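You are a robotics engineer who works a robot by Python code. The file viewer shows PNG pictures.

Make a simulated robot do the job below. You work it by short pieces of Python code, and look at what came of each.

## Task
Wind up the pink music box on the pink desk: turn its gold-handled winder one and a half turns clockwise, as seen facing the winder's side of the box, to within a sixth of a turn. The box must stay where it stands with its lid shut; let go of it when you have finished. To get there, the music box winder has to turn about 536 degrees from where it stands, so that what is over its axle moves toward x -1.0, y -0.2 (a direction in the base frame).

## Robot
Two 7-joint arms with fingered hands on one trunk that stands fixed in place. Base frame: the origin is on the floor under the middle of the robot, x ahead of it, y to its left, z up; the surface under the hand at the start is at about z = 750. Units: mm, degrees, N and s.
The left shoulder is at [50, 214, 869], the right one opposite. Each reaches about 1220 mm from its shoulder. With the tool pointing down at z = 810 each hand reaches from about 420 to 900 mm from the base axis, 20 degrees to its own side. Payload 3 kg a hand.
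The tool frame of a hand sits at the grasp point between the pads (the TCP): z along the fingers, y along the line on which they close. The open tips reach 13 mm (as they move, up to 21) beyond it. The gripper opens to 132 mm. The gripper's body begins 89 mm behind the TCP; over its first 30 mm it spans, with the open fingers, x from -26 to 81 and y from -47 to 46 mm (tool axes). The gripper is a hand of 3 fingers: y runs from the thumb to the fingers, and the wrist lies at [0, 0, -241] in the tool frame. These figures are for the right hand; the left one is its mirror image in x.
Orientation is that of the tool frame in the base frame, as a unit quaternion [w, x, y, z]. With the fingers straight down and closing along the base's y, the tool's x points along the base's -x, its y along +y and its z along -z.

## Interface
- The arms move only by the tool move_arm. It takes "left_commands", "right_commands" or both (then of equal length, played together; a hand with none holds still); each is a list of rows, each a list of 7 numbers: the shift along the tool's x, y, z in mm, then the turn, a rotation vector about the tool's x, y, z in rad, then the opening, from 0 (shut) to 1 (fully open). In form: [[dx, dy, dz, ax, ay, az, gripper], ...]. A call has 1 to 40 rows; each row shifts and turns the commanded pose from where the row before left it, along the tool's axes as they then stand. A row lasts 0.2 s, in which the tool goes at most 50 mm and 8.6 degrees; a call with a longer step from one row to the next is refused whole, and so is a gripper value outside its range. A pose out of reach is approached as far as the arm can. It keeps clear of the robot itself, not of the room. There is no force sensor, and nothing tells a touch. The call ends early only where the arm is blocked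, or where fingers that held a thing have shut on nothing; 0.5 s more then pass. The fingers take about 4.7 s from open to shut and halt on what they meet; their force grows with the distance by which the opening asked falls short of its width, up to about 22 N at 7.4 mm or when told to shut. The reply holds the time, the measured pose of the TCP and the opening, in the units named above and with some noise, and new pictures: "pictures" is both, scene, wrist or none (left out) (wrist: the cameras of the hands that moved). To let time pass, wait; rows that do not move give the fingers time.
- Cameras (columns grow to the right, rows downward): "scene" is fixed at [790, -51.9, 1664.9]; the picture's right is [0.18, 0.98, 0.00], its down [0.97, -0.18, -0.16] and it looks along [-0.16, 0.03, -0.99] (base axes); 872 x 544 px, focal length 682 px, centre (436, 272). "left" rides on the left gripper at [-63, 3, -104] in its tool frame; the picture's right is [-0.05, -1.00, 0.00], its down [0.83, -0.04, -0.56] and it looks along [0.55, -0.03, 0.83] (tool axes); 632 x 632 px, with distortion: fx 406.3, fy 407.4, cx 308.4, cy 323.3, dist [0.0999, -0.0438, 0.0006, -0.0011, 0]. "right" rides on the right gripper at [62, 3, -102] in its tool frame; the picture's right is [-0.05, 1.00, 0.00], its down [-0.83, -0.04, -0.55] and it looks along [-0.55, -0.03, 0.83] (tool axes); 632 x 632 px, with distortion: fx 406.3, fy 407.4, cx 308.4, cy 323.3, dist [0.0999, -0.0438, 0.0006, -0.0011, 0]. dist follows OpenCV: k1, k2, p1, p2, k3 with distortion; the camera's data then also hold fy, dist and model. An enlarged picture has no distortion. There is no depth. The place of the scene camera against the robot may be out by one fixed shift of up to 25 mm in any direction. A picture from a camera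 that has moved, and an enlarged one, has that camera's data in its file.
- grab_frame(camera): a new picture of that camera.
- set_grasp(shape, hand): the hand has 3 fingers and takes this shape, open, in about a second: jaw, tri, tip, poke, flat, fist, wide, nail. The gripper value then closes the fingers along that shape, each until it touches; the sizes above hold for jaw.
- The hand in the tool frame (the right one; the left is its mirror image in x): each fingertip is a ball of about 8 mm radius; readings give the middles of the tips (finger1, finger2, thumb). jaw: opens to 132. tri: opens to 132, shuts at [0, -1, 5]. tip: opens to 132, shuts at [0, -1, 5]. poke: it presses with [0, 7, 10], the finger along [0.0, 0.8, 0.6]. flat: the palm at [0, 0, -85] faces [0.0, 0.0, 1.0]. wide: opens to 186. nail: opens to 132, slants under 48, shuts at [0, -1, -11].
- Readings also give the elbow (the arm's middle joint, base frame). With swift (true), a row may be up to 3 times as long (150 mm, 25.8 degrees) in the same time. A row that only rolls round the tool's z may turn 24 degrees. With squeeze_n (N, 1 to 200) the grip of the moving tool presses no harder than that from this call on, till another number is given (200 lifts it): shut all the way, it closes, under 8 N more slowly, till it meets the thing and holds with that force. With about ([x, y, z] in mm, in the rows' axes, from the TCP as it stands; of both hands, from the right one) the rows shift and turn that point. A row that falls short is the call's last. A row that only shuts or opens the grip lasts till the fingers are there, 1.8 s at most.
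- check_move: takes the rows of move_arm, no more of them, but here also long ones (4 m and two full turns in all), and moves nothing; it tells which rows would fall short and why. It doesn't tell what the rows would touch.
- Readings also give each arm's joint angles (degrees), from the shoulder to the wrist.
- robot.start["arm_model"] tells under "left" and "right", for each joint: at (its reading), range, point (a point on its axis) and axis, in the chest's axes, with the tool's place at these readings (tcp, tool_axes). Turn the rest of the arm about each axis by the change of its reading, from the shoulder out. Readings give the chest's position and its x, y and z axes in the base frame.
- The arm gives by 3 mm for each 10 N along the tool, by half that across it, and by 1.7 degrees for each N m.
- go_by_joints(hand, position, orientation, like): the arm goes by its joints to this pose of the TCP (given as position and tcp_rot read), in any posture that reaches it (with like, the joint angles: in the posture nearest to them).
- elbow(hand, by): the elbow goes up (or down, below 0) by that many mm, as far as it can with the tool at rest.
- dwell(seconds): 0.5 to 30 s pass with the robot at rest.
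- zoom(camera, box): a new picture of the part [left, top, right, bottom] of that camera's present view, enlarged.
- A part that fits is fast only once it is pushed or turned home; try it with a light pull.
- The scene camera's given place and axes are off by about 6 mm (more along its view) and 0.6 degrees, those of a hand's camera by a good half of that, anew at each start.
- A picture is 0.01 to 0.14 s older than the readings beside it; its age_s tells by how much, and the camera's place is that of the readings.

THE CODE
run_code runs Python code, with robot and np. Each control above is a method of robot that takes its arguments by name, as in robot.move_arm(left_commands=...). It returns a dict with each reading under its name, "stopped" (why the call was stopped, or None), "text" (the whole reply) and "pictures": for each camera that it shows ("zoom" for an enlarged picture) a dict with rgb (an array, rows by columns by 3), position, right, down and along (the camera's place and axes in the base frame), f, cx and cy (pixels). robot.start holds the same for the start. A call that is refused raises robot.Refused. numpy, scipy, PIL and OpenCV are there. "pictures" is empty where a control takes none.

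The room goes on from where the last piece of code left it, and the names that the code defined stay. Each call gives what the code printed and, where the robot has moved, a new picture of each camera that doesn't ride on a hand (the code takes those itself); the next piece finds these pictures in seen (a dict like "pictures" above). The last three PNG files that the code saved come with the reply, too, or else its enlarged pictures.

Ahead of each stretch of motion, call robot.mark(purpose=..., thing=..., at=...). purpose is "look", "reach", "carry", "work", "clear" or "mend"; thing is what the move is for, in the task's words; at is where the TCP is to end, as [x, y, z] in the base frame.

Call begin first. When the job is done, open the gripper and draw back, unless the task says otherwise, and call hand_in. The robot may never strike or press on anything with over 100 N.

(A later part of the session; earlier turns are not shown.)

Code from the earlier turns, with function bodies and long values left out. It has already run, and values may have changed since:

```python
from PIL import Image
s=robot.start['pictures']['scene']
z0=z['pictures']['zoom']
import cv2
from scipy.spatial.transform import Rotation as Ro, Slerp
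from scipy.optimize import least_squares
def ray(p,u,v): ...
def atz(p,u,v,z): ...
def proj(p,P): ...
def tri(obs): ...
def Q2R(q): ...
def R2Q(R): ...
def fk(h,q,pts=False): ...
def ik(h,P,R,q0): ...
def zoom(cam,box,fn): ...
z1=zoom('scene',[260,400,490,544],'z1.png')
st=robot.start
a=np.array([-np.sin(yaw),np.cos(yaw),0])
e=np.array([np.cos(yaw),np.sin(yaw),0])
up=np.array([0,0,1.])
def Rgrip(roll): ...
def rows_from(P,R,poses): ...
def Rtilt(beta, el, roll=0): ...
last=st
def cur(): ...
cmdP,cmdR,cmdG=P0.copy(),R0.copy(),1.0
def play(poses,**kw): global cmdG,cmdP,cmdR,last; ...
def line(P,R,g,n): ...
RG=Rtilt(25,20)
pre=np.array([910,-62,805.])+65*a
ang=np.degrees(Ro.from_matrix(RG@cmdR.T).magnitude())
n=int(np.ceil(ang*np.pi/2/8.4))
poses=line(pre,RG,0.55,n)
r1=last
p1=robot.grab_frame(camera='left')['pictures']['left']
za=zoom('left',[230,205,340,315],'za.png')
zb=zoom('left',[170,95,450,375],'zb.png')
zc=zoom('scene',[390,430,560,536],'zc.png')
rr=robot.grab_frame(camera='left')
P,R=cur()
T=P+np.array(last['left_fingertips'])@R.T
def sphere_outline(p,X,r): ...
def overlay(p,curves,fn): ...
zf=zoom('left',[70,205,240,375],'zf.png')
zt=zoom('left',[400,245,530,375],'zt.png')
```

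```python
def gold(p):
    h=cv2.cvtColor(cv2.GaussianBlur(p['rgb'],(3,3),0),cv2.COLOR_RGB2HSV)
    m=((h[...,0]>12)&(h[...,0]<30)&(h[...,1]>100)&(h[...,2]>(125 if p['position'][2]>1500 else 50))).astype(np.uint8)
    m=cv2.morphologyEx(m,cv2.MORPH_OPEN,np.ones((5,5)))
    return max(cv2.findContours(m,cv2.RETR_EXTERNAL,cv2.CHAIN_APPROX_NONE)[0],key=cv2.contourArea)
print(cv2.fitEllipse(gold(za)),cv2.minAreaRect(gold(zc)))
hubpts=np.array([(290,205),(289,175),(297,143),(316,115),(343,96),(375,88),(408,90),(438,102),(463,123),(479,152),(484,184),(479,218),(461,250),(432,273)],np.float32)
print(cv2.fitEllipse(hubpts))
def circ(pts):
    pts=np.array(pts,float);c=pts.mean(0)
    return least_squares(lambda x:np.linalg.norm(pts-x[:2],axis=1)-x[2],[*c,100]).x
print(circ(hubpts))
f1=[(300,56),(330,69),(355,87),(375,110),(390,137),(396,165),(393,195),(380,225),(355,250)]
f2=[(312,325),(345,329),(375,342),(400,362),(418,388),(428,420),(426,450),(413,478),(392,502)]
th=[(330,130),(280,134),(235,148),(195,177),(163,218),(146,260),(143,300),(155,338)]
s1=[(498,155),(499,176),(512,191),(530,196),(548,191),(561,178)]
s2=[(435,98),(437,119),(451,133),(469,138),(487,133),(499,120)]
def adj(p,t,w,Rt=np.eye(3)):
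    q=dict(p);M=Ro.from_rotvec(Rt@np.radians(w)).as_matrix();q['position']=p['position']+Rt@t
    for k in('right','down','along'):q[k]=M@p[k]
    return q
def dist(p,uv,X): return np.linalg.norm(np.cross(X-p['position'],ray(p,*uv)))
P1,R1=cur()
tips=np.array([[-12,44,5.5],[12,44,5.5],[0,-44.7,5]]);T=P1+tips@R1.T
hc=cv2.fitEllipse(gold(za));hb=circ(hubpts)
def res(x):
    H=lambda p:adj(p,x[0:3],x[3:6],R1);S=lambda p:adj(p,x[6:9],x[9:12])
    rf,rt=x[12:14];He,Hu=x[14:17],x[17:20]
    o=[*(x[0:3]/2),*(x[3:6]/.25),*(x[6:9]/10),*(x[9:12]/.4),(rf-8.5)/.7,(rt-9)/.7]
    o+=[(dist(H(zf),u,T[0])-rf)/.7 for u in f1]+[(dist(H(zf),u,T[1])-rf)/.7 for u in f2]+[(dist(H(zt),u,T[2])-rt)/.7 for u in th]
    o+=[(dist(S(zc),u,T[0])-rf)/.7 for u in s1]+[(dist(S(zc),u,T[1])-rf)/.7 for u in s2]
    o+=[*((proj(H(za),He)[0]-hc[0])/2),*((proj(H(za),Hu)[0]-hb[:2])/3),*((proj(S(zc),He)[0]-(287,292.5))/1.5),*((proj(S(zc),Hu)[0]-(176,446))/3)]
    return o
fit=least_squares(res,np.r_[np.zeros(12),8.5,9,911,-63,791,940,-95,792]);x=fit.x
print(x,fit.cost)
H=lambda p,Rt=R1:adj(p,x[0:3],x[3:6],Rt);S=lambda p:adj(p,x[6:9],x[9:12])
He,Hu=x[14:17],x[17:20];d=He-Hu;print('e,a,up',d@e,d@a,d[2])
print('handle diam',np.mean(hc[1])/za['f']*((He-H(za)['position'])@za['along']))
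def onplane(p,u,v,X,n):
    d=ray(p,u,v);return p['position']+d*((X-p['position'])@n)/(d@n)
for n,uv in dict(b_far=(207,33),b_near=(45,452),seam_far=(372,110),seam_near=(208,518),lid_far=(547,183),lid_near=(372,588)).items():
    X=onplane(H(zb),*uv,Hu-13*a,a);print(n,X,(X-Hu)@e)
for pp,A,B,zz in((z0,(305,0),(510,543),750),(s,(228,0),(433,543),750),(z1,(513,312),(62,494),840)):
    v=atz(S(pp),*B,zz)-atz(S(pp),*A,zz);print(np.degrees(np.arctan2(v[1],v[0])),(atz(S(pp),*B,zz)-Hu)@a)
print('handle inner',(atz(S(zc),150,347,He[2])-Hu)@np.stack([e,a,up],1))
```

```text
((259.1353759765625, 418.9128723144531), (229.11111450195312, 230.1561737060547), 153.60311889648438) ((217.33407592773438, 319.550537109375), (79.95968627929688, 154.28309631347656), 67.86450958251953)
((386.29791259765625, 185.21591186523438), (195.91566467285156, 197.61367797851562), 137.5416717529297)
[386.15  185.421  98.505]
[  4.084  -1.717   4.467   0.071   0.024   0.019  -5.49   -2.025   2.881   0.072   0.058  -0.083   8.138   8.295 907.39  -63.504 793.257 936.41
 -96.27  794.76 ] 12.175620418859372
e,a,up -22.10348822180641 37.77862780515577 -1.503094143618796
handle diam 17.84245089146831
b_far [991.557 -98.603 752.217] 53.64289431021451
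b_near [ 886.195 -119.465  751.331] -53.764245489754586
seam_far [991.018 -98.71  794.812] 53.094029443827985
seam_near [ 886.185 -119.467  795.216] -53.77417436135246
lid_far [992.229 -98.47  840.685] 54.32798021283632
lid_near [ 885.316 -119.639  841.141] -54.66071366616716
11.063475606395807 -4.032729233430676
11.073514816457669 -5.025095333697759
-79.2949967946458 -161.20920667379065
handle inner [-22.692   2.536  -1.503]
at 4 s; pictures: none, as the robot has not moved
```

```python
print(P1+R1@np.array([-63,3,-104]))
cmdP,cmdR=P1.copy(),R1.copy()
Hm=He-15.8*a
G=Hm-RG@np.array([0,1.5,5])
robot.mark(purpose='reach',thing='gold-handled winder',at=G.tolist())
play(line(G,RG,0.24,9))
P2,R2=cur()
p2=robot.grab_frame(camera='left')['pictures']['left'];Image.fromarray(p2['rgb']).save('p2.png')
zd=zoom('left',[185,175,425,415],'zd.png')
ze=zoom('scene',[370,430,540,536],'ze.png')
print(proj(H(zd,R2),[He,Hu]),cv2.fitEllipse(gold(zd)))
```

```text
[883.183 123.788 798.615]
stopped None t 6.6 P [908.6 -75.5 795.6] err [ 0.466 -0.656  0.211] rot err [-0.005 -0.164 -0.078] open 31.4 [[-11.6, 23.0, 4.8], [12.1, 23.0, 5.0], [-0.8, -22.2, 2.7]] [-36.5, 29.6, 24.7, 10.1, 97.0, 22.4, 68.7]
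[[303.273 331.028]
 [379.168 145.142]] ((307.9456481933594, 329.11041259765625), (182.84629821777344, 184.51600646972656), 47.26778793334961)
at 7 s; pictures: scene, p2.png, zd.png, ze.png
```

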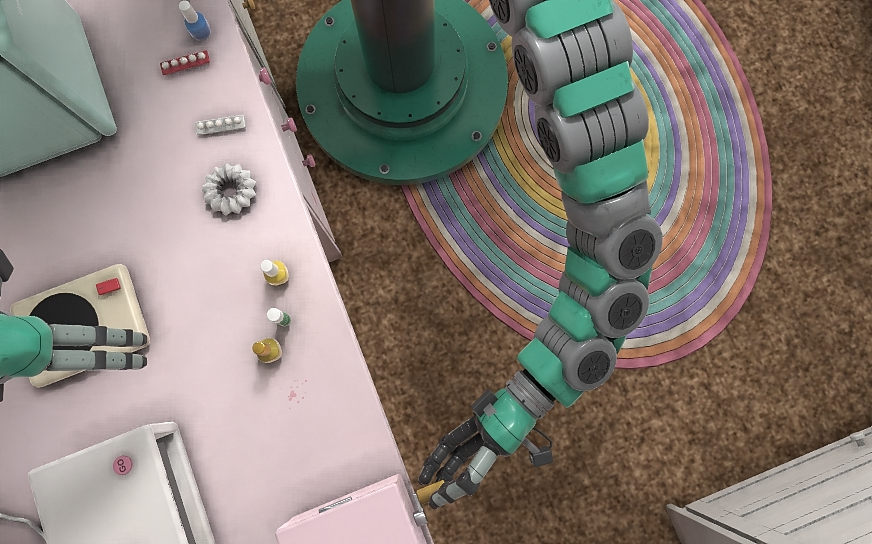

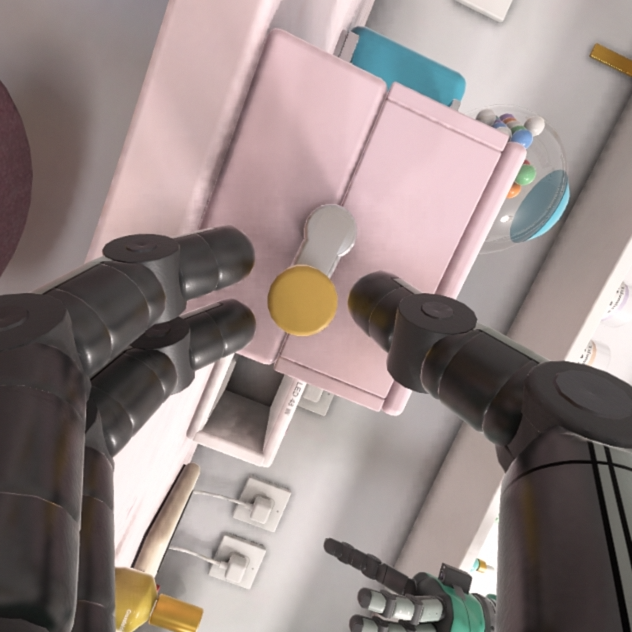

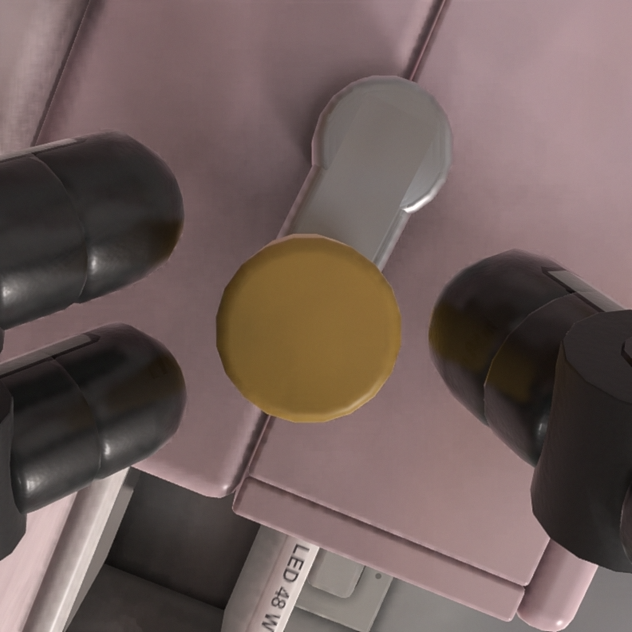

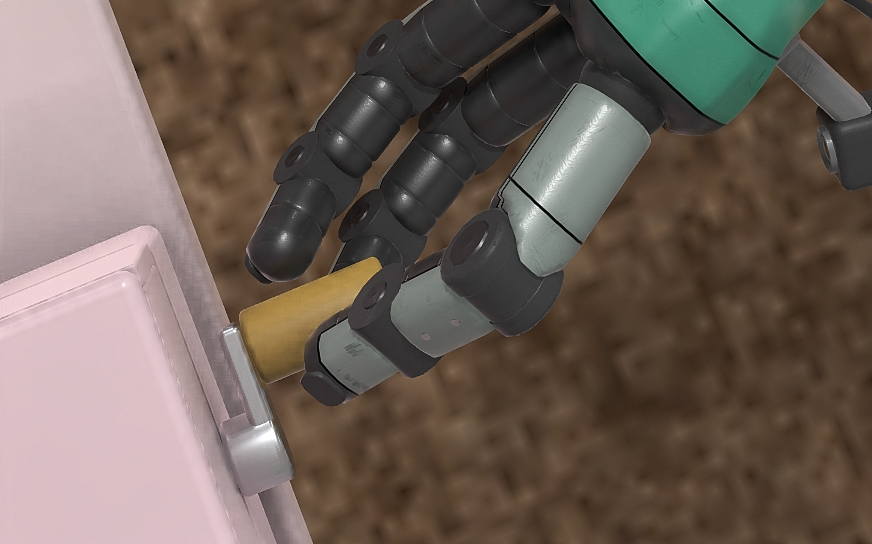

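```python
print('diam',183.7/zd['f']*((He-H(zd,R2)['position'])@zd['along']))
ref=zoom('scene',[260,400,490,544],'ref.png')
robot.mark(purpose='reach',thing='gold-handled winder',at=G.tolist())
play([(G,RG,0.0)],squeeze_n=10)
P3,R3=cur()
zd3=zoom('left',[185,175,425,415],'zd.png')
ze3=zoom('scene',[260,400,490,544],'ze.png')
print(proj(H(zd3,R3),[He,Hu]),cv2.fitEllipse(gold(zd3)))
def boxshift(p):
    o=[]
    for (l,t,r,b) in((45,425,150,530),(215,350,360,435),(470,275,535,335)):
        g=lambda im:cv2.cvtColor(im,cv2.COLOR_RGB2GRAY)
        m=cv2.matchTemplate(g(p['rgb']),g(ref['rgb'])[t:b,l:r],cv2.TM_CCOEFF_NORMED);_,v,_,loc=cv2.minMaxLoc(m)
        o.append((loc[0]-l,loc[1]-t,round(v,2)))
    print('box shift px (3 px = 1 mm)',o)
boxshift(ze3)
```

```text
diam 17.431396668873433
stopped None t 8.2 P [910.5 -77.6 794.9] err [ 2.366 -2.756 -0.489] rot err [-0.005 -0.164 -0.078] open 9.6 [[-12.1, 12.7, 5.4], [11.9, 13.1, 4.7], [0.0, -12.7, 4.4]] [-36.5, 29.6, 24.7, 10.1, 97.0, 22.4, 68.8]
[[295.944 329.612]
 [373.291 144.081]] ((298.9329833984375, 323.8697814941406), (185.28692626953125, 187.86927795410156), 71.3908920288086)
box shift px (3 px = 1 mm) [(0, 0, 1.0), (0, 0, 1.0), (0, 0, 1.0)]
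at 8 s; pictures: scene, ref.png, zd.png, ze.png
```

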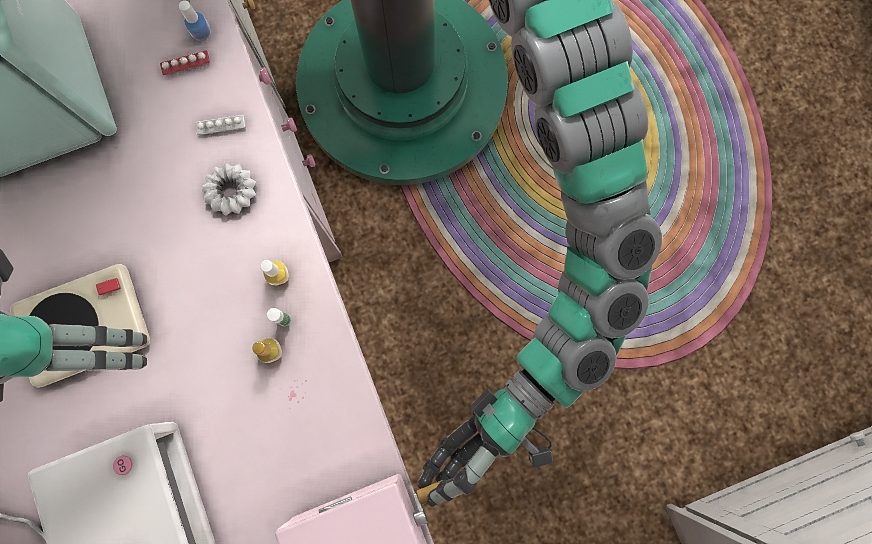

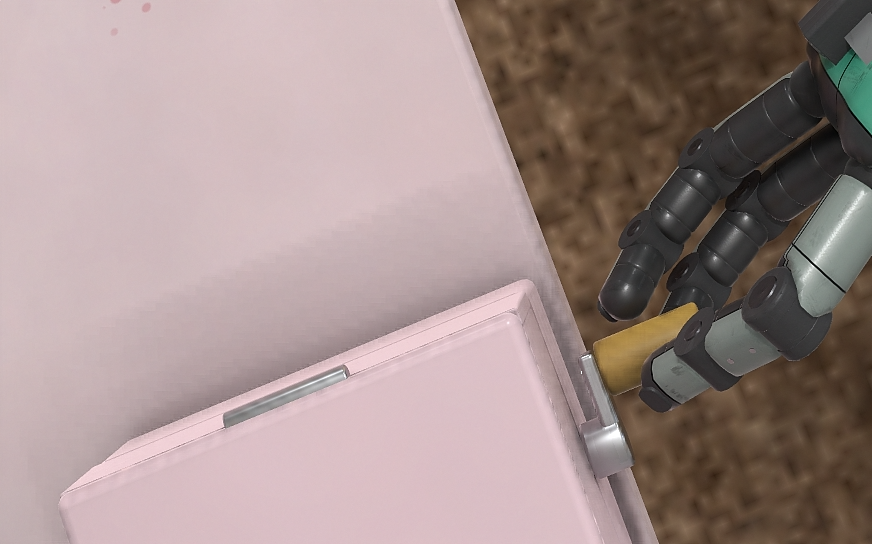

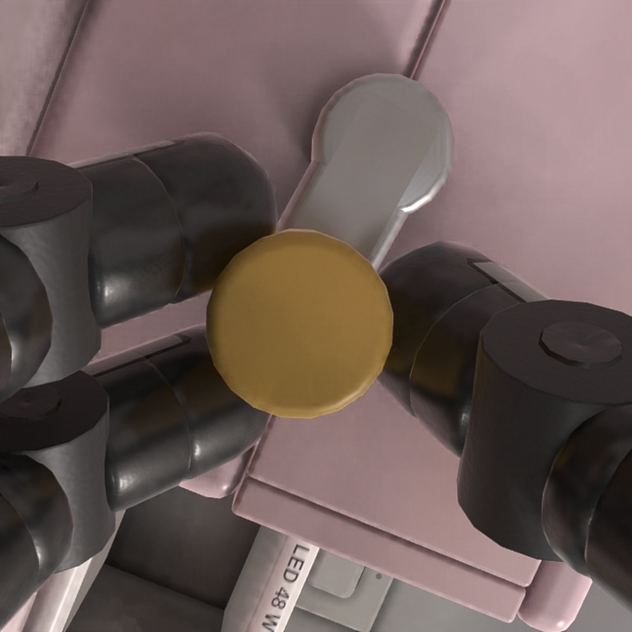

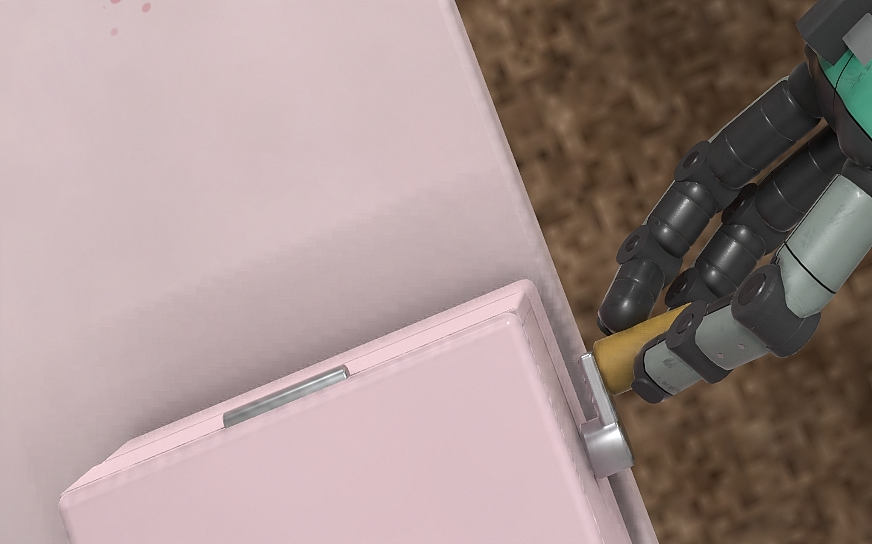

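```python
rad=22.2;phi0=6.2;phi=phi0
off=lambda f:rad*(-e*np.cos(np.radians(f))-up*np.sin(np.radians(f)))
Cc=G-off(phi0)
def arc(f0,f1,step=12):
    n=int(np.ceil(abs(f1-f0)/step))+1
    w=np.ones(n);w[0]=w[-1]=.5
    return [(Cc+off(f),RG,0.0) for f in f0+(f1-f0)*np.cumsum(w)/w.sum()]
chk=robot.check_move(left_commands=rows_from(cmdP,cmdR,arc(phi,phi+360)))['text'];print(chk)
def look():
    global pz,ps
    pz=zoom('left',[130,125,470,465],'zd.png');ps=zoom('scene',[260,400,490,544],'ze.png');boxshift(ps)
    el=cv2.fitEllipse(gold(pz));print('handle in cam',(el[0][0]-pz['cx'])/pz['f']*105,(el[0][1]-pz['cy'])/pz['f']*105,'depth',18*pz['f']/np.mean(el[1]))
print('ref handle in cam',(298.9-zd3['cx'])/zd3['f']*105,(323.9-zd3['cy'])/zd3['f']*105,18*zd3['f']/186.5)
if chk.startswith('every'):
    robot.mark(purpose='work',thing='gold-handled winder',at=(Cc+off(120)).tolist())
    play(arc(phi,120));phi=120
    look()
```

```text
every row is in reach
left fingertips at the last pose, as now bent (base frame): [[917.0, -74.0, 778.0], [899.0, -88.0, 786.0], [916.0, -79.0, 806.0]]
ref handle in cam -2.480774576114148 -6.352728620402114 104.16836461126005
stopped None t 11.4 P [942.1 -69.  778.5] err [ 1.428 -0.599 -0.061] rot err [-0.083 -0.009 -0.226] open 8.3 [[-11.8, 6.1, 2.7], [12.2, 17.5, 5.9], [-0.2, -11.0, 4.2]] [-30.5, 32.3, 19.9, 6.9, 100.6, 22.2, 76.0]
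box shift px (3 px = 1 mm) [(10, 2, 0.91), (15, 16, 0.65), (23, 30, 0.87)]
handle in cam -2.8869276260447525 -0.8885196449236037 depth 106.18660177482747
at 11 s; pictures: scene, zd.png, ze.png
```

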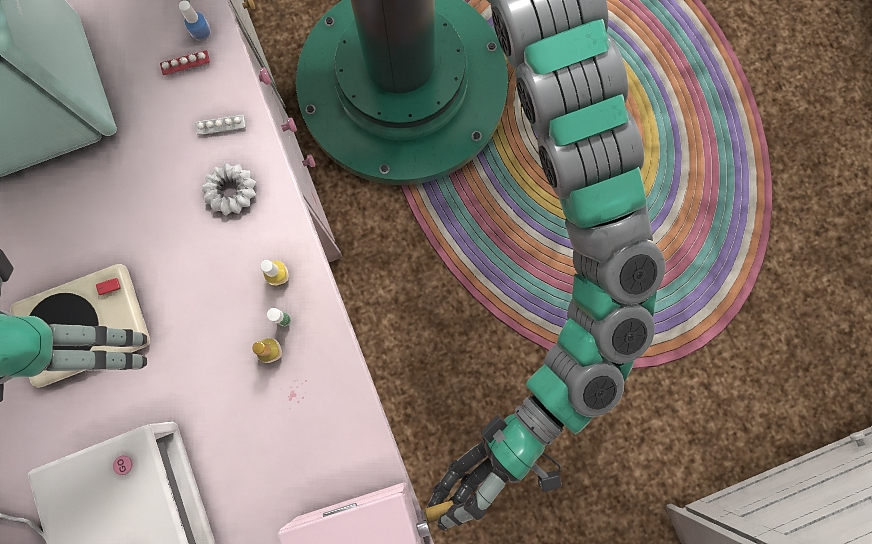

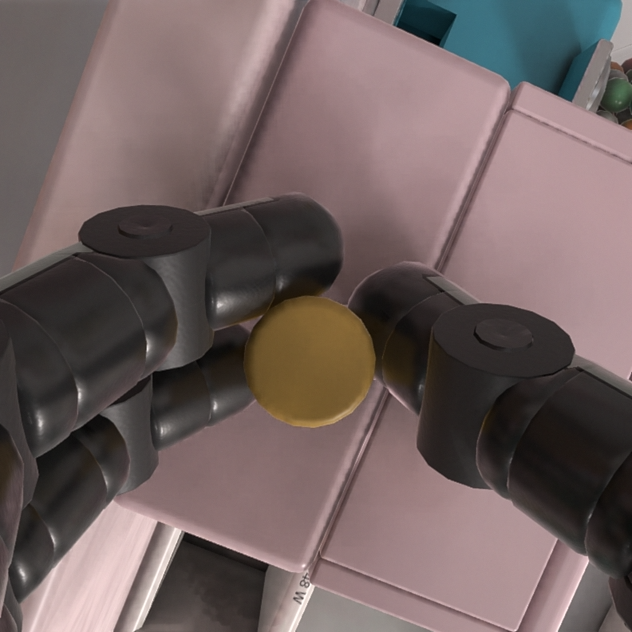

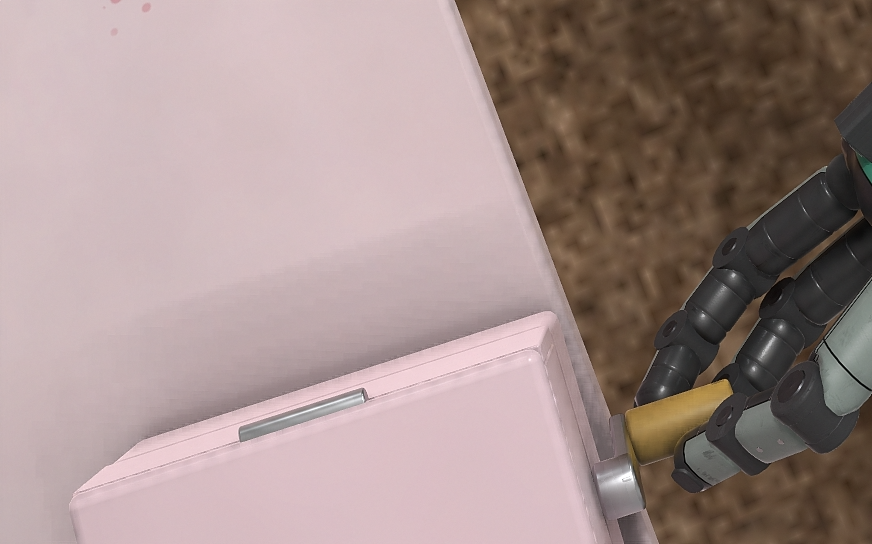

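```python
from scipy.ndimage import map_coordinates,gaussian_filter
P4,R4=cur();pz4,ps4=pz,ps
p4=robot.grab_frame(camera='left')['pictures']['left']
zh4=zoom('left',[243,265,353,375],'zh.png')
zb4=zoom('left',[150,90,560,500],'zb.png')
zs4=zoom('scene',[360,450,510,544],'zs.png')
def facets(p):
    el=cv2.fitEllipse(gold(p));c=np.array(el[0]);r0=np.mean(el[1])/2
    im=p['rgb'].astype(float);ch=gaussian_filter(im[...,1]-im[...,2],0.8)
    t=np.radians(np.arange(0,360,.5));rs=np.arange(r0-7,r0+7,.1)
    V=map_coordinates(ch,[c[1]+np.outer(np.sin(t),rs),c[0]+np.outer(np.cos(t),rs)],order=1)
    g=np.clip(-np.gradient(V,axis=1),0,None)**3;r=(g*rs).sum(1)/g.sum(1)
    F=np.fft.rfft(r)/len(r)*2;k=12+np.argmax(abs(F[12:40]))
    return k,round(abs(F[k]),3),{n:(round(abs(F[n]),3),round((-np.degrees(np.angle(F[n]))/n)%(360/n),2)) for n in(20,24)}
for n,p in dict(za=za,zd=zd,zd3=zd3,pz4=pz4,zh4=zh4).items():print(n,facets(p))
```

```text
za (np.int64(20), np.float64(0.459), {20: (np.float64(0.459), np.float64(8.56)), 24: (np.float64(0.009), np.float64(4.42))})
zd (np.int64(20), np.float64(0.419), {20: (np.float64(0.419), np.float64(8.92)), 24: (np.float64(0.068), np.float64(6.66))})
zd3 (np.int64(20), np.float64(0.42), {20: (np.float64(0.42), np.float64(11.66)), 24: (np.float64(0.068), np.float64(14.93))})
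pz4 (np.int64(20), np.float64(0.327), {20: (np.float64(0.327), np.float64(14.54)), 24: (np.float64(0.075), np.float64(9.33))})
code14:12: RuntimeWarning: invalid value encountered in divide
  g=np.clip(-np.gradient(V,axis=1),0,None)**3;r=(g*rs).sum(1)/g.sum(1)
zh4 (np.int64(12), np.float64(nan), {20: (np.float64(nan), np.float64(nan)), 24: (np.float64(nan), np.float64(nan))})
at 11 s; pictures: zh.png, zb.png, zs.png
```

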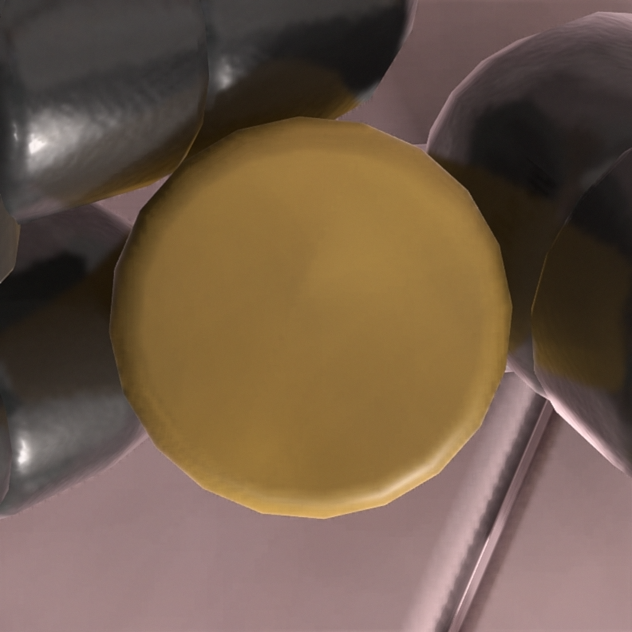

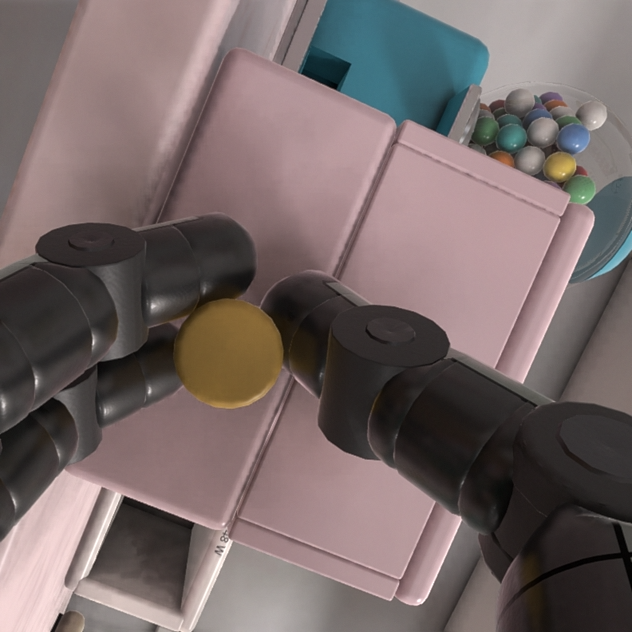

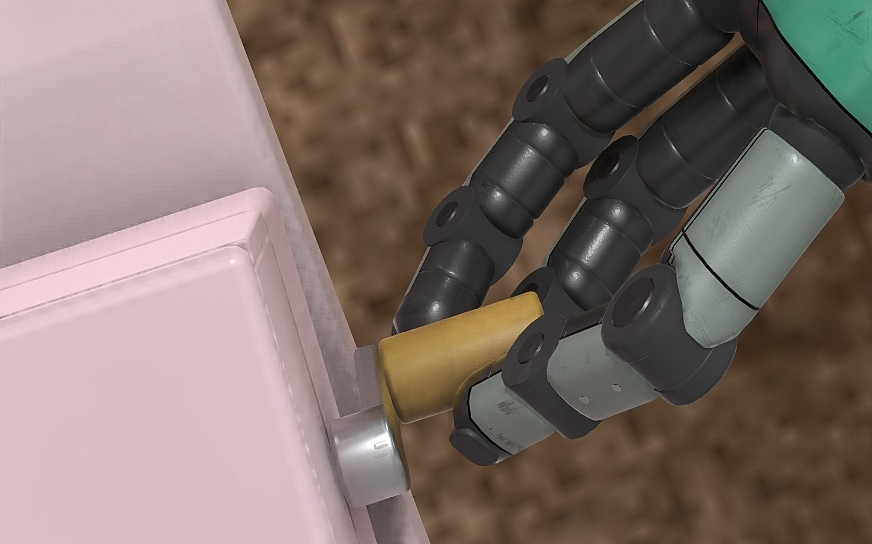

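```python
def hz(p,A,B,z): 
    v=atz(S(p),*B,z)-atz(S(p),*A,z);return np.degrees(np.arctan2(v[1],v[0]))
print('lid edge before',hz(ref,(62,494),(513,312),845),'after',hz(ps4,(72,499),(535,347),845))
print('hinge before',hz(ref,(223,415),(345,365),845),'after',hz(ps4,(239,428),(365,388),845))
for n,A,B,zz in(('lid corner near winder',(508,323),(532,358),848),('base corner',(527,279),(550,311),752),('lid corner far',(60,499),(70,503),845)):
    a0,b0=atz(S(ref),*A,zz),atz(S(ps4),*B,zz);print(n,a0,b0,b0-a0)
yaw2=np.radians(11.2-3.9);a2=np.array([-np.sin(yaw2),np.cos(yaw2),0]);e2=np.array([np.cos(yaw2),np.sin(yaw2),0])
hub=atz(S(zs4),*((np.array([372,407])+[401,495])/2),794.8)
han=atz(S(zs4),*((np.array([400,332])+[427,417])/2),775)
print(hub,han,(han-hub)@e2,np.degrees(np.arccos(-(han-hub)@e2/22.2)))
el=cv2.fitEllipse(gold(pz4));q=H(pz4,R4);dd=ray(q,*el[0]);He4=q['position']+dd*104/(dd@q['along']);print('handle end',He4)
cs={}
for n,uv in dict(b_far=(228,45),seam_far=(396,124),seam_near=(230,530),lid_far=(571,190),lid_near=(393,602)).items():
    cs[n]=onplane(H(zb4,R4),*uv,He4-50.8*a2,a2);print(n,cs[n],(cs[n]-He4)@e2)
c4=(cs['seam_far']+cs['seam_near'])/2;d=He4-c4;print(c4,d@e2,d[2],np.degrees(np.arctan2(-d[2],-d@e2)))
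```

```text
lid edge before 100.70500320535416 after 96.94146903970993
hinge before 101.02783876098917 after 96.40738041644664
lid corner near winder [ 886.942 -121.636  848.   ] [ 898.456 -116.218  848.   ] [11.514  5.418  0.   ]
base corner [ 885.804 -120.614  752.   ] [ 897.691 -114.725  752.   ] [11.887  5.889  0.   ]
lid corner far [ 912.986 -264.889  845.   ] [ 914.696 -262.069  845.   ] [1.71  2.821 0.   ]
[950.029 -95.866 794.8  ] [939.325 -88.196 775.   ] -9.641852112144646 64.25811635626555
handle end [936.396 -57.933 777.632]
b_far [1004.865 -100.376  752.872] 62.5214782861289
seam_far [1004.043 -100.482  796.183] 61.692353860065346
seam_near [ 898.928 -113.947  797.153] -44.28188627346959
lid_far [1006.626 -100.151  841.797] 64.29666143173674
lid_near [ 896.681 -114.235  842.785] -46.547097997292994
[ 951.485 -107.215  796.668] -8.705233793297822 -19.035976993521672 65.4251789185068
at 11 s; pictures: none, as the robot has not moved
```

```python
tgt=cmdP+np.array([-16.5,-3.6,0])
robot.mark(purpose='mend',thing='pink music box',at=tgt.tolist())
play(line(tgt,RG,0.0,5))
look()
# thumb geometry from earlier pictures
for nm,p,P,R,uvs,xs in(('73',H(p1),P1,R1,[(513,316)],-12),('73s',S(zc),P1,R1,[(620,208),(730,121)],12),('31',H(p2,R2),P2,R2,[(435,307),(590,384)],-12),('31s',S(ze),P2,R2,[(377,293),(470,241)],12)):
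    print(nm,[R.T@(onplane(p,*uv,P+R[:,0]*xs,R[:,0])-P) for uv in uvs])
print('lid top',[onplane(H(zb),*uv,Hu-12*a,a) for uv in((573,208),(404,588))],[onplane(H(p2,R2),*uv,Hu-12*a,a) for uv in((527,153),(404,409))])
```

```text
stopped None t 12.7 P [925.3 -74.5 778.1] err [ 1.128 -2.499 -0.461] rot err [ 0.097  0.037 -0.102] open 8.2 [[-11.8, 6.1, 2.7], [12.2, 17.5, 5.9], [-0.2, -11.0, 4.2]] [-33.2, 31.2, 21.9, 8.6, 100.1, 22.4, 71.5]
box shift px (3 px = 1 mm) [(-3, 4, 0.96), (-3, 2, 0.95), (-3, 0, 0.97)]
handle in cam -3.4398442398079223 0.14183445980674497 depth 106.6590045698871
73 [array([-12.   , -46.122, -21.492])]
73s [array([ 12.   , -51.629, -17.329]), array([ 12.   , -59.754, -49.339])]
31 [array([-12.   , -28.709, -18.893]), array([-12.   , -49.238, -43.031])]
31s [array([ 12.   , -34.639, -17.572]), array([ 12.   , -50.678, -44.468])]
lid top [array([989.007, -98.088, 848.831]), array([ 888.392, -118.011,  848.614])] [array([988.87 , -98.116, 848.9  ]), array([ 889.522, -117.787,  848.691])]
at 13 s; pictures: scene, zd.png, ze.png
```

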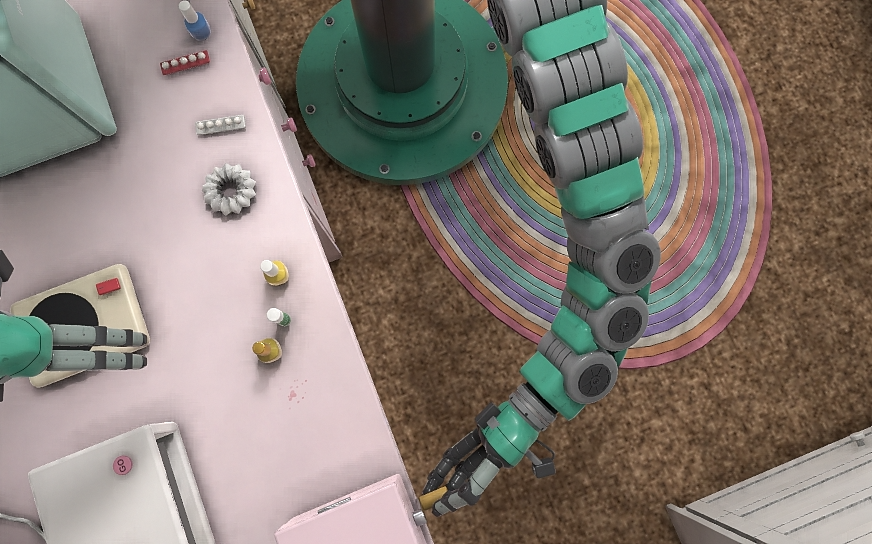

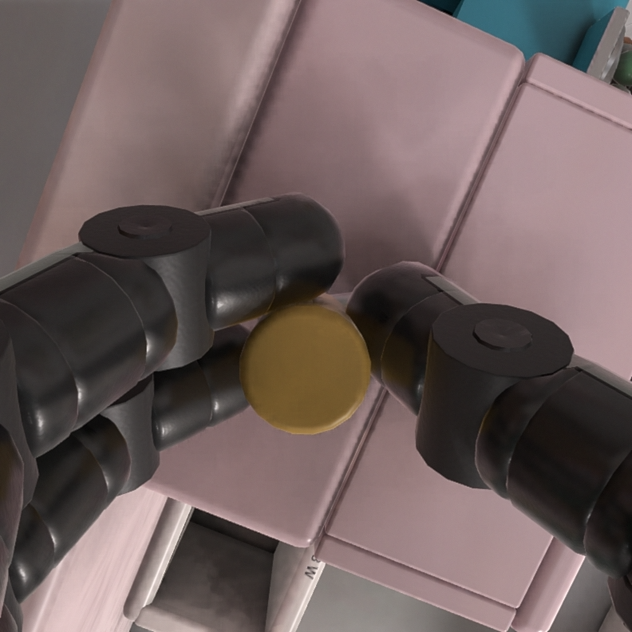

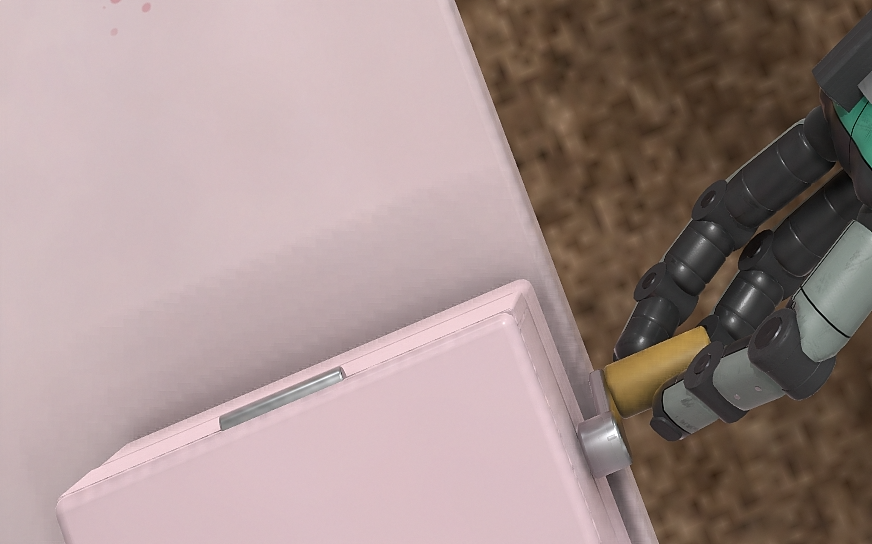

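```python
Hu2=Hu+np.array([0.0,-0.9,0]);
BC=Hu2-89*a;BC[2]=849
rP,rR,rG=np.array(last['right_position']),Q2R(last['right_tcp_rot']),1.0
print(rP,st['right_position'],r1['right_position'])
rP=(rP+np.array(st['right_position'])+np.array(r1['right_position']))/3;rR=Q2R(st['right_tcp_rot'])
def Rpress(th):
    t=np.radians(th);z=e*np.sin(t)-up*np.cos(t);R=np.stack([np.cross(a,z),a,z],1)
    d=R@np.array([12,88,0.3])
    return Ro.from_rotvec(-e*np.arctan2(d[2],d@a)).as_matrix()@R
RP=Rpress(24)
tipsR=np.array([[12,44,5.5],[-12,44,5.5],[0,-44,5.2]])@RP.T;print(tipsR)
touch=BC+8*up-(tipsR[0]+tipsR[2])/2
above=touch+28*up
def rline(P,R,g,n,ctrl=None):
    sl=Slerp([0,1],Ro.from_matrix([rR,R]));out=[]
    c=(rP+P)/2 if ctrl is None else ctrl
    for i in range(1,n+1):
        u=(1-np.cos(np.pi*i/n))/2
        out.append(((1-u)**2*rP+2*u*(1-u)*c+u*u*P,sl(u).as_matrix(),rG+(g-rG)*i/n))
    return out
def rplay(poses,**kw):
    global last,rP,rR,rG
    last=robot.move_arm(right_commands=rows_from(rP,rR,poses),**kw);rP,rR,rG=poses[-1]
    print('stopped',last['stopped'],last['right_position'],'err',np.array(last['right_position'])-rP,np.degrees(Ro.from_matrix(Q2R(last['right_tcp_rot'])@rR.T).as_rotvec()),last['right_opening'],last['right_fingertips'],last['right_joint angles'],last['right_elbow'])
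poses=rline(above,RP,0.55,14,ctrl=above+np.array([-60,-55,70]))
chk=robot.check_move(right_commands=rows_from(rP,rR,poses+[(touch-10*up,RP,0.55)]))['text'];print(touch,chk)
if chk.startswith('every'):
    robot.mark(purpose='reach',thing='pink music box',at=above.tolist())
    rplay(poses)
    pr=robot.grab_frame(camera='right')['pictures']['right'];Image.fromarray(pr['rgb']).save('pr.png')
    pl=robot.grab_frame(camera='left')['pictures']['left'];Image.fromarray(pl['rgb']).save('pl.png')
```

```text
[ 688.2 -421.5  970. ] [688.0, -421.9, 970.0] [688.2, -421.5, 970.0]
[[-17.204  41.962  -7.315]
 [  4.415  45.66    2.43 ]
 [ 10.552 -42.405  -7.315]]
[ 957.023 -184.253  864.315] every row is in reach
right fingertips at the last pose, as now bent (base frame): [[935.0, -114.0, 850.0], [956.0, -110.0, 859.0], [974.0, -258.0, 847.0]]
stopped None [957.9, -184.8, 893.7] err [ 0.877 -0.547  1.385] [-0.164  0.231 -0.296] 71.8 [[12.1, 43.4, 4.2], [-12.0, 42.9, 4.4], [-0.6, -45.2, 3.4]] [7.8, 28.6, -4.6, -3.9, 7.4, 28.8, -97.7] [595.4, -235.3, 1125.4]
at 16 s; pictures: scene, pr.png, pl.png
```

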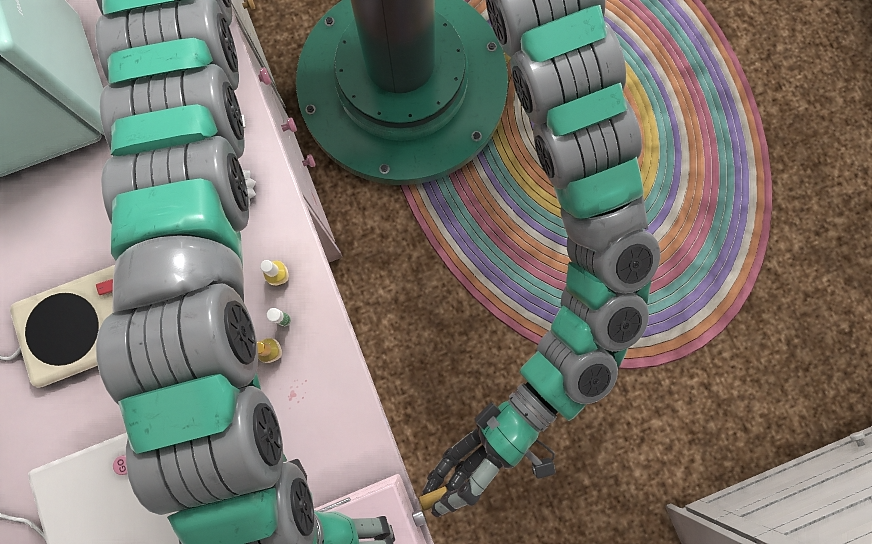

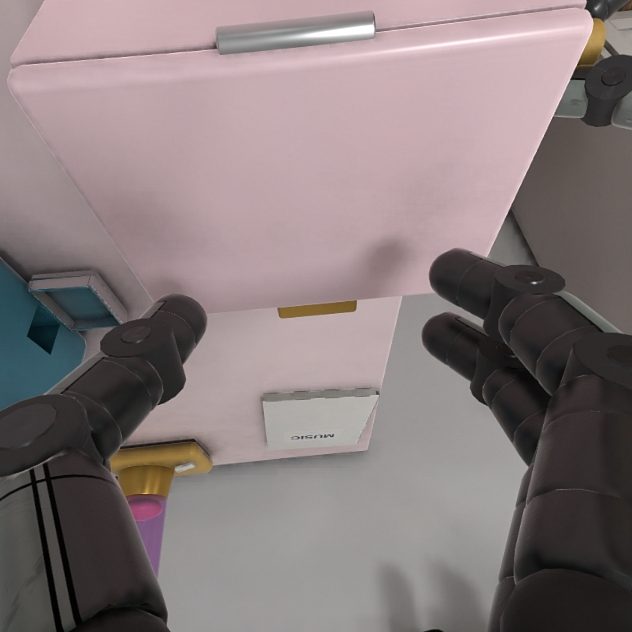

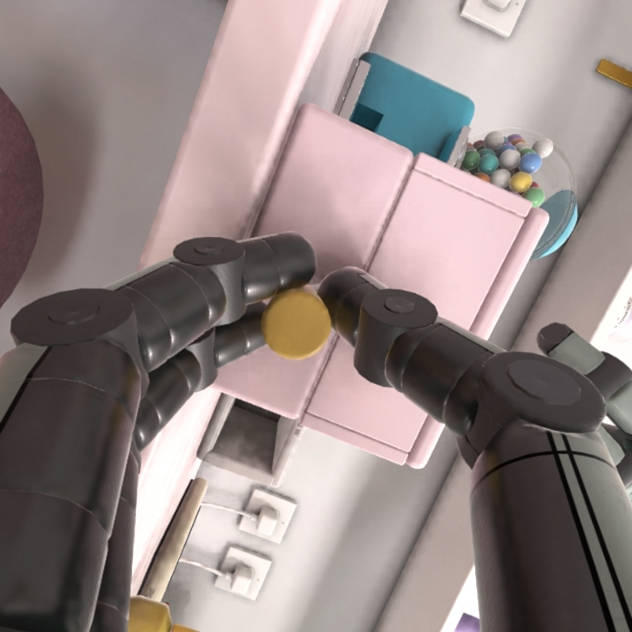

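```python
print([atz(pr,*uv,849) for uv in((10,85),(590,25),(318,303))])
press=touch-7*up
robot.mark(purpose='work',thing='pink music box',at=press.tolist())
rplay([(above+(press-above)*u,RP,0.55) for u in(.2,.45,.67,.82,.93,1)])
Pl,Rl=cur()
pr2=robot.grab_frame(camera='right')['pictures']['right'];Image.fromarray(pr2['rgb']).save('pr.png')
zl=zoom('left',[430,240,600,410],'zl.png')
ps=zoom('scene',[260,400,490,544],'ze.png');boxshift(ps)
```

```text
[array([ 928.292, -260.483,  849.   ]), array([ 899.086, -118.808,  849.   ]), array([1017.511, -167.532,  849.   ])]
stopped None [958.1, -185.0, 865.7] err [ 1.077 -0.747  8.385] [-0.156 -0.11  -0.201] 71.4 [[11.8, 44.4, 5.3], [-12.3, 43.3, 4.0], [-0.6, -45.2, 3.4]] [10.0, 27.8, -6.1, -1.4, 7.9, 26.1, -98.0] [593.8, -237.1, 1125.6]
box shift px (3 px = 1 mm) [(269, -110, 0.64), (46, -18, 0.71), (-3, 1, 0.96)]
at 18 s; pictures: scene, pr.png, zl.png, ze.png
```

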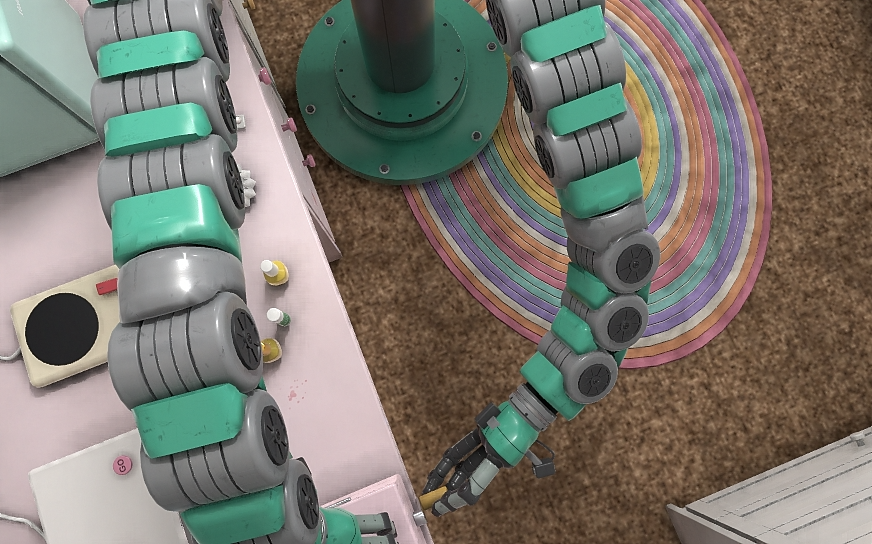

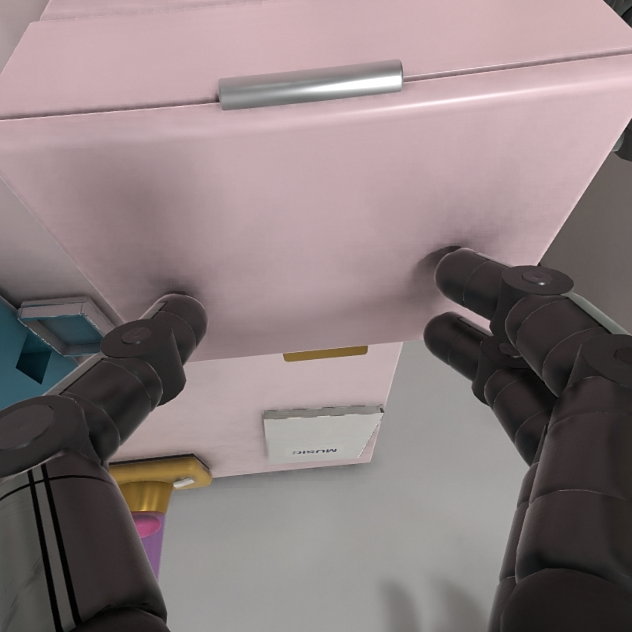

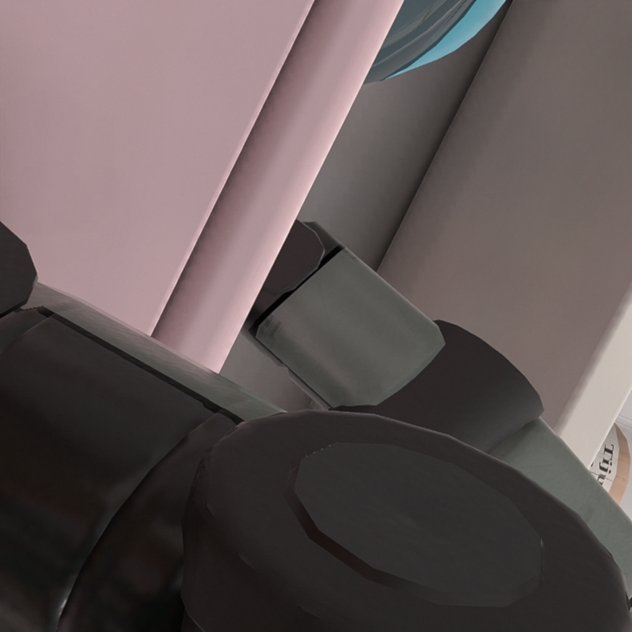

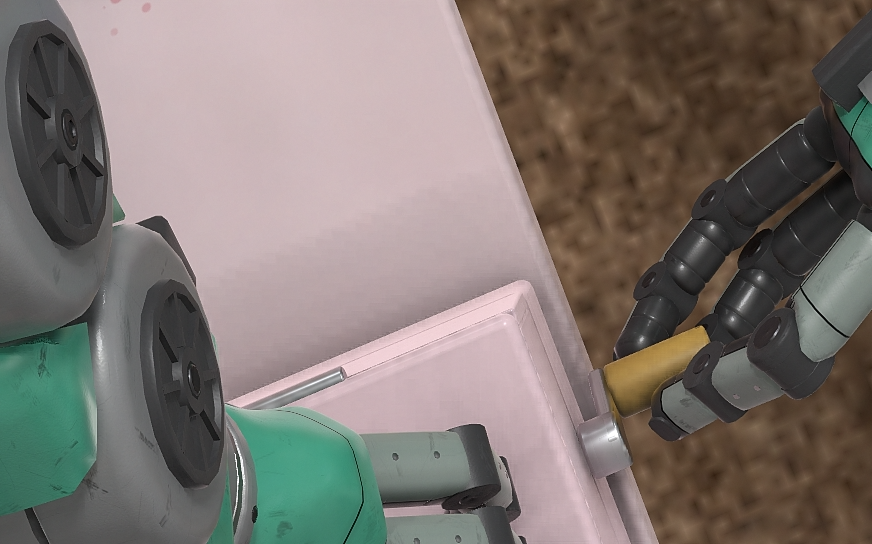

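```python
tt=np.array([0,-36,4.5]);back=RG@np.array([0,-.24,-.97]);sT=24.5;RT=30
lat=back-(back@a)*a
cT=Hu2+sT*a-3*lat/np.linalg.norm(lat)
thumb=lambda g:cT+off(g)/rad*RT
def gap(T,f):
    best=(1e9,None)
    for u in np.arange(0,25,1.):
        X=T+u*back-(Hu2+off(f));s_=X@a;v=X-s_*a;r=np.linalg.norm(v)
        g=np.hypot(max(r-9,0),max(s_-37.8,0))-8.3
        if g<best[0]:best=(g,-v/r)
    return best
def crank_of(g):
    for f in np.arange(g+80,g,-.5):
        d,n=gap(thumb(g),f)
        if d<=0:return f,np.degrees(np.arcsin(n@off(f)/rad))
for g in range(20,381,30):print(g,crank_of(g))
print([(g,crank_of(g)) for g in(490,495,500,505)])
Hn=Hu2+off(65)+sT*a
T0=cmdP+RG@np.array([0,-21,4]);d0=T0-Hn;d1=thumb(12)-Hn
print(d0@e,d0[2],d0@a,d1@e,d1[2])
a0_,a1_=np.arctan2(d0[2],d0@e),np.arctan2(d1[2],d1@e);r0_,r1_=np.hypot(d0[2],d0@e),np.hypot(d1[2],d1@e)
trans=[(cmdP.copy(),RG,0.2)]
for i,u in enumerate((.08,.25,.45,.65,.84,1)):
    g=min(.42,.2+.044*(i+1));an=a0_+(a1_-a0_)*u;r=r0_+(r1_-r0_)*u+2*np.sin(np.pi*u)
    T=Hn+r*(np.cos(an)*e+np.sin(an)*up)+(d0@a)*(1-u)*a
    trans.append((T-RG@np.array([0,-(8.3+66*g),4.5]),RG,g))
def push(g0,g1,step=15,ease=(True,True)):
    n=int(np.ceil(abs(g1-g0)/step))+1;w=np.ones(n)
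    if ease[0]:w[0]=.5
    if ease[1]:w[-1]=.5
    return [(thumb(g)-RG@tt,RG,.42) for g in g0+(g1-g0)*np.cumsum(w)/w.sum()]
for P,R,g in trans+push(12,40):
    y=8.3+66*g;X=P+np.array([[-12,y,5],[12,y,5],[0,-y,4.5]])@R.T-Hn
    print(P,g,np.linalg.norm(X-np.outer(X@a,a),axis=1),X@a+sT)
print(robot.check_move(left_commands=rows_from(cmdP,cmdR,trans+push(12,500,16)))['text'])
```

```text
20 (np.float64(61.5), np.float64(-4.632304187954404))
50 (np.float64(89.0), np.float64(-11.32733686690418))
80 (np.float64(115.0), np.float64(-14.634542735082828))
110 (np.float64(147.5), np.float64(9.361835674861855))
140 (np.float64(184.0), np.float64(13.283004593928002))
170 (np.float64(218.0), np.float64(8.045284580594648))
200 (np.float64(246.5), np.float64(-4.090623898749737))
230 (np.float64(271.0), np.float64(-14.937335139296176))
260 (np.float64(295.0), np.float64(-15.217005162290235))
290 (np.float64(327.0), np.float64(3.682707465051242))
320 (np.float64(360.5), np.float64(4.273296767451673))
350 (np.float64(392.5), np.float64(1.508145143407347))
380 (np.float64(421.5), np.float64(-4.632304187954434))
[(490, (np.float64(532.0), np.float64(13.7855822419566))), (495, (np.float64(538.0), np.float64(13.60624163260024))), (500, (np.float64(544.0), np.float64(13.283004593928037))), (505, (np.float64(550.0), np.float64(13.947434662349538)))]
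11.036917740327409 23.076388387389557 -1.0587765321208502 -18.047890096351356 11.572914903489846
[924.172 -72.001 778.561] 0.2 [21.913 18.814 26.099] [27.606 17.463 22.988]
[920.097 -72.26  776.712] 0.244 [25.388 25.618 25.746] [28.144 18.001 23.526]
[913.043 -73.473 775.496] 0.28800000000000003 [29.871 34.329 25.959] [28.324 18.181 23.706]
[904.752 -74.899 772.055] 0.332 [38.651 45.527 25.692] [28.536 18.393 23.918]
[897.384 -76.142 765.89 ] 0.376 [50.364 57.696 24.671] [28.748 18.605 24.129]
[892.114 -76.98  758.016] 0.42 [62.701 69.46  23.066] [28.949 18.806 24.331]
[890.114 -77.204 753.016] 0.42 [68.052 74.376 21.44 ] [29.118 18.975 24.5  ]
[891.081 -77.012 749.505] 0.42 [70.721 76.221 18.871] [29.118 18.975 24.5  ]
[894.225 -76.39  742.933] 0.42 [75.419 79.167 13.937] [29.118 18.975 24.5  ]
[896.362 -75.966 739.988] 0.42 [77.403 80.236 11.768] [29.118 18.975 24.5  ]
every row is in reach
left fingertips at the last pose, as now bent (base frame): [[951.0, -64.0, 729.0], [931.0, -81.0, 726.0], [949.0, -71.0, 749.0]]
at 18 s; pictures: scene
```

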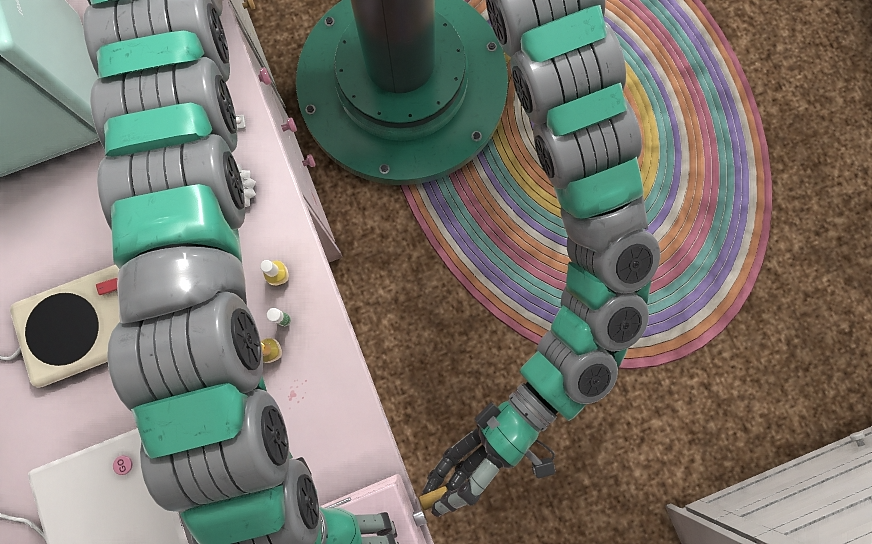

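```python
poses=trans+push(12,100,ease=(False,True))
robot.mark(purpose='work',thing='gold-handled winder',at=poses[-1][0].tolist())
play(poses);gam=100
def measure():
    global pm,ps
    P,R=cur()
    pm=robot.grab_frame(camera='left')['pictures']['left'];Image.fromarray(pm['rgb']).save('pl.png')
    ps=zoom('scene',[260,400,490,544],'ze.png');boxshift(ps)
    q=H(pm,R);c=proj(q,Hu2+37.8*a)[0]
    m=dict(pm);im=np.zeros_like(pm['rgb']);l,t=max(0,int(c[0]-140)),max(0,int(c[1]-140));im[t:int(c[1]+140),l:int(c[0]+140)]=pm['rgb'][t:int(c[1]+140),l:int(c[0]+140)];m['rgb']=im
    el=cv2.fitEllipse(gold(m));d=onplane(q,*el[0],Hu2+37.8*a,a)-Hu2
    print(el,'crank angle',np.degrees(np.arctan2(-d[2],-d@e))%360,'r',np.hypot(d[2],d@e))
measure();print('expected',crank_of(gam))
```

```text
stopped None t 22.5 P [923.2 -72.6 730.4] err [-0.816 -2.109  0.672] rot err [-0.09  -0.101  0.039] open 55.8 [[-12.4, 35.3, 4.6], [11.9, 35.9, 6.2], [0.8, -37.4, 4.2]] [-29.7, 33.4, 19.0, 7.8, 105.6, 22.6, 69.4]
box shift px (3 px = 1 mm) [(274, -112, 0.64), (46, -18, 0.71), (-3, 1, 0.93)]
((531.6080322265625, 292.05413818359375), (59.15027618408203, 89.89038848876953), 113.2330093383789) crank angle 146.56585702316622 r 22.89417943771905
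expected (np.float64(136.0), np.float64(6.738542679089788))
at 22 s; pictures: scene, pl.png, ze.png
```

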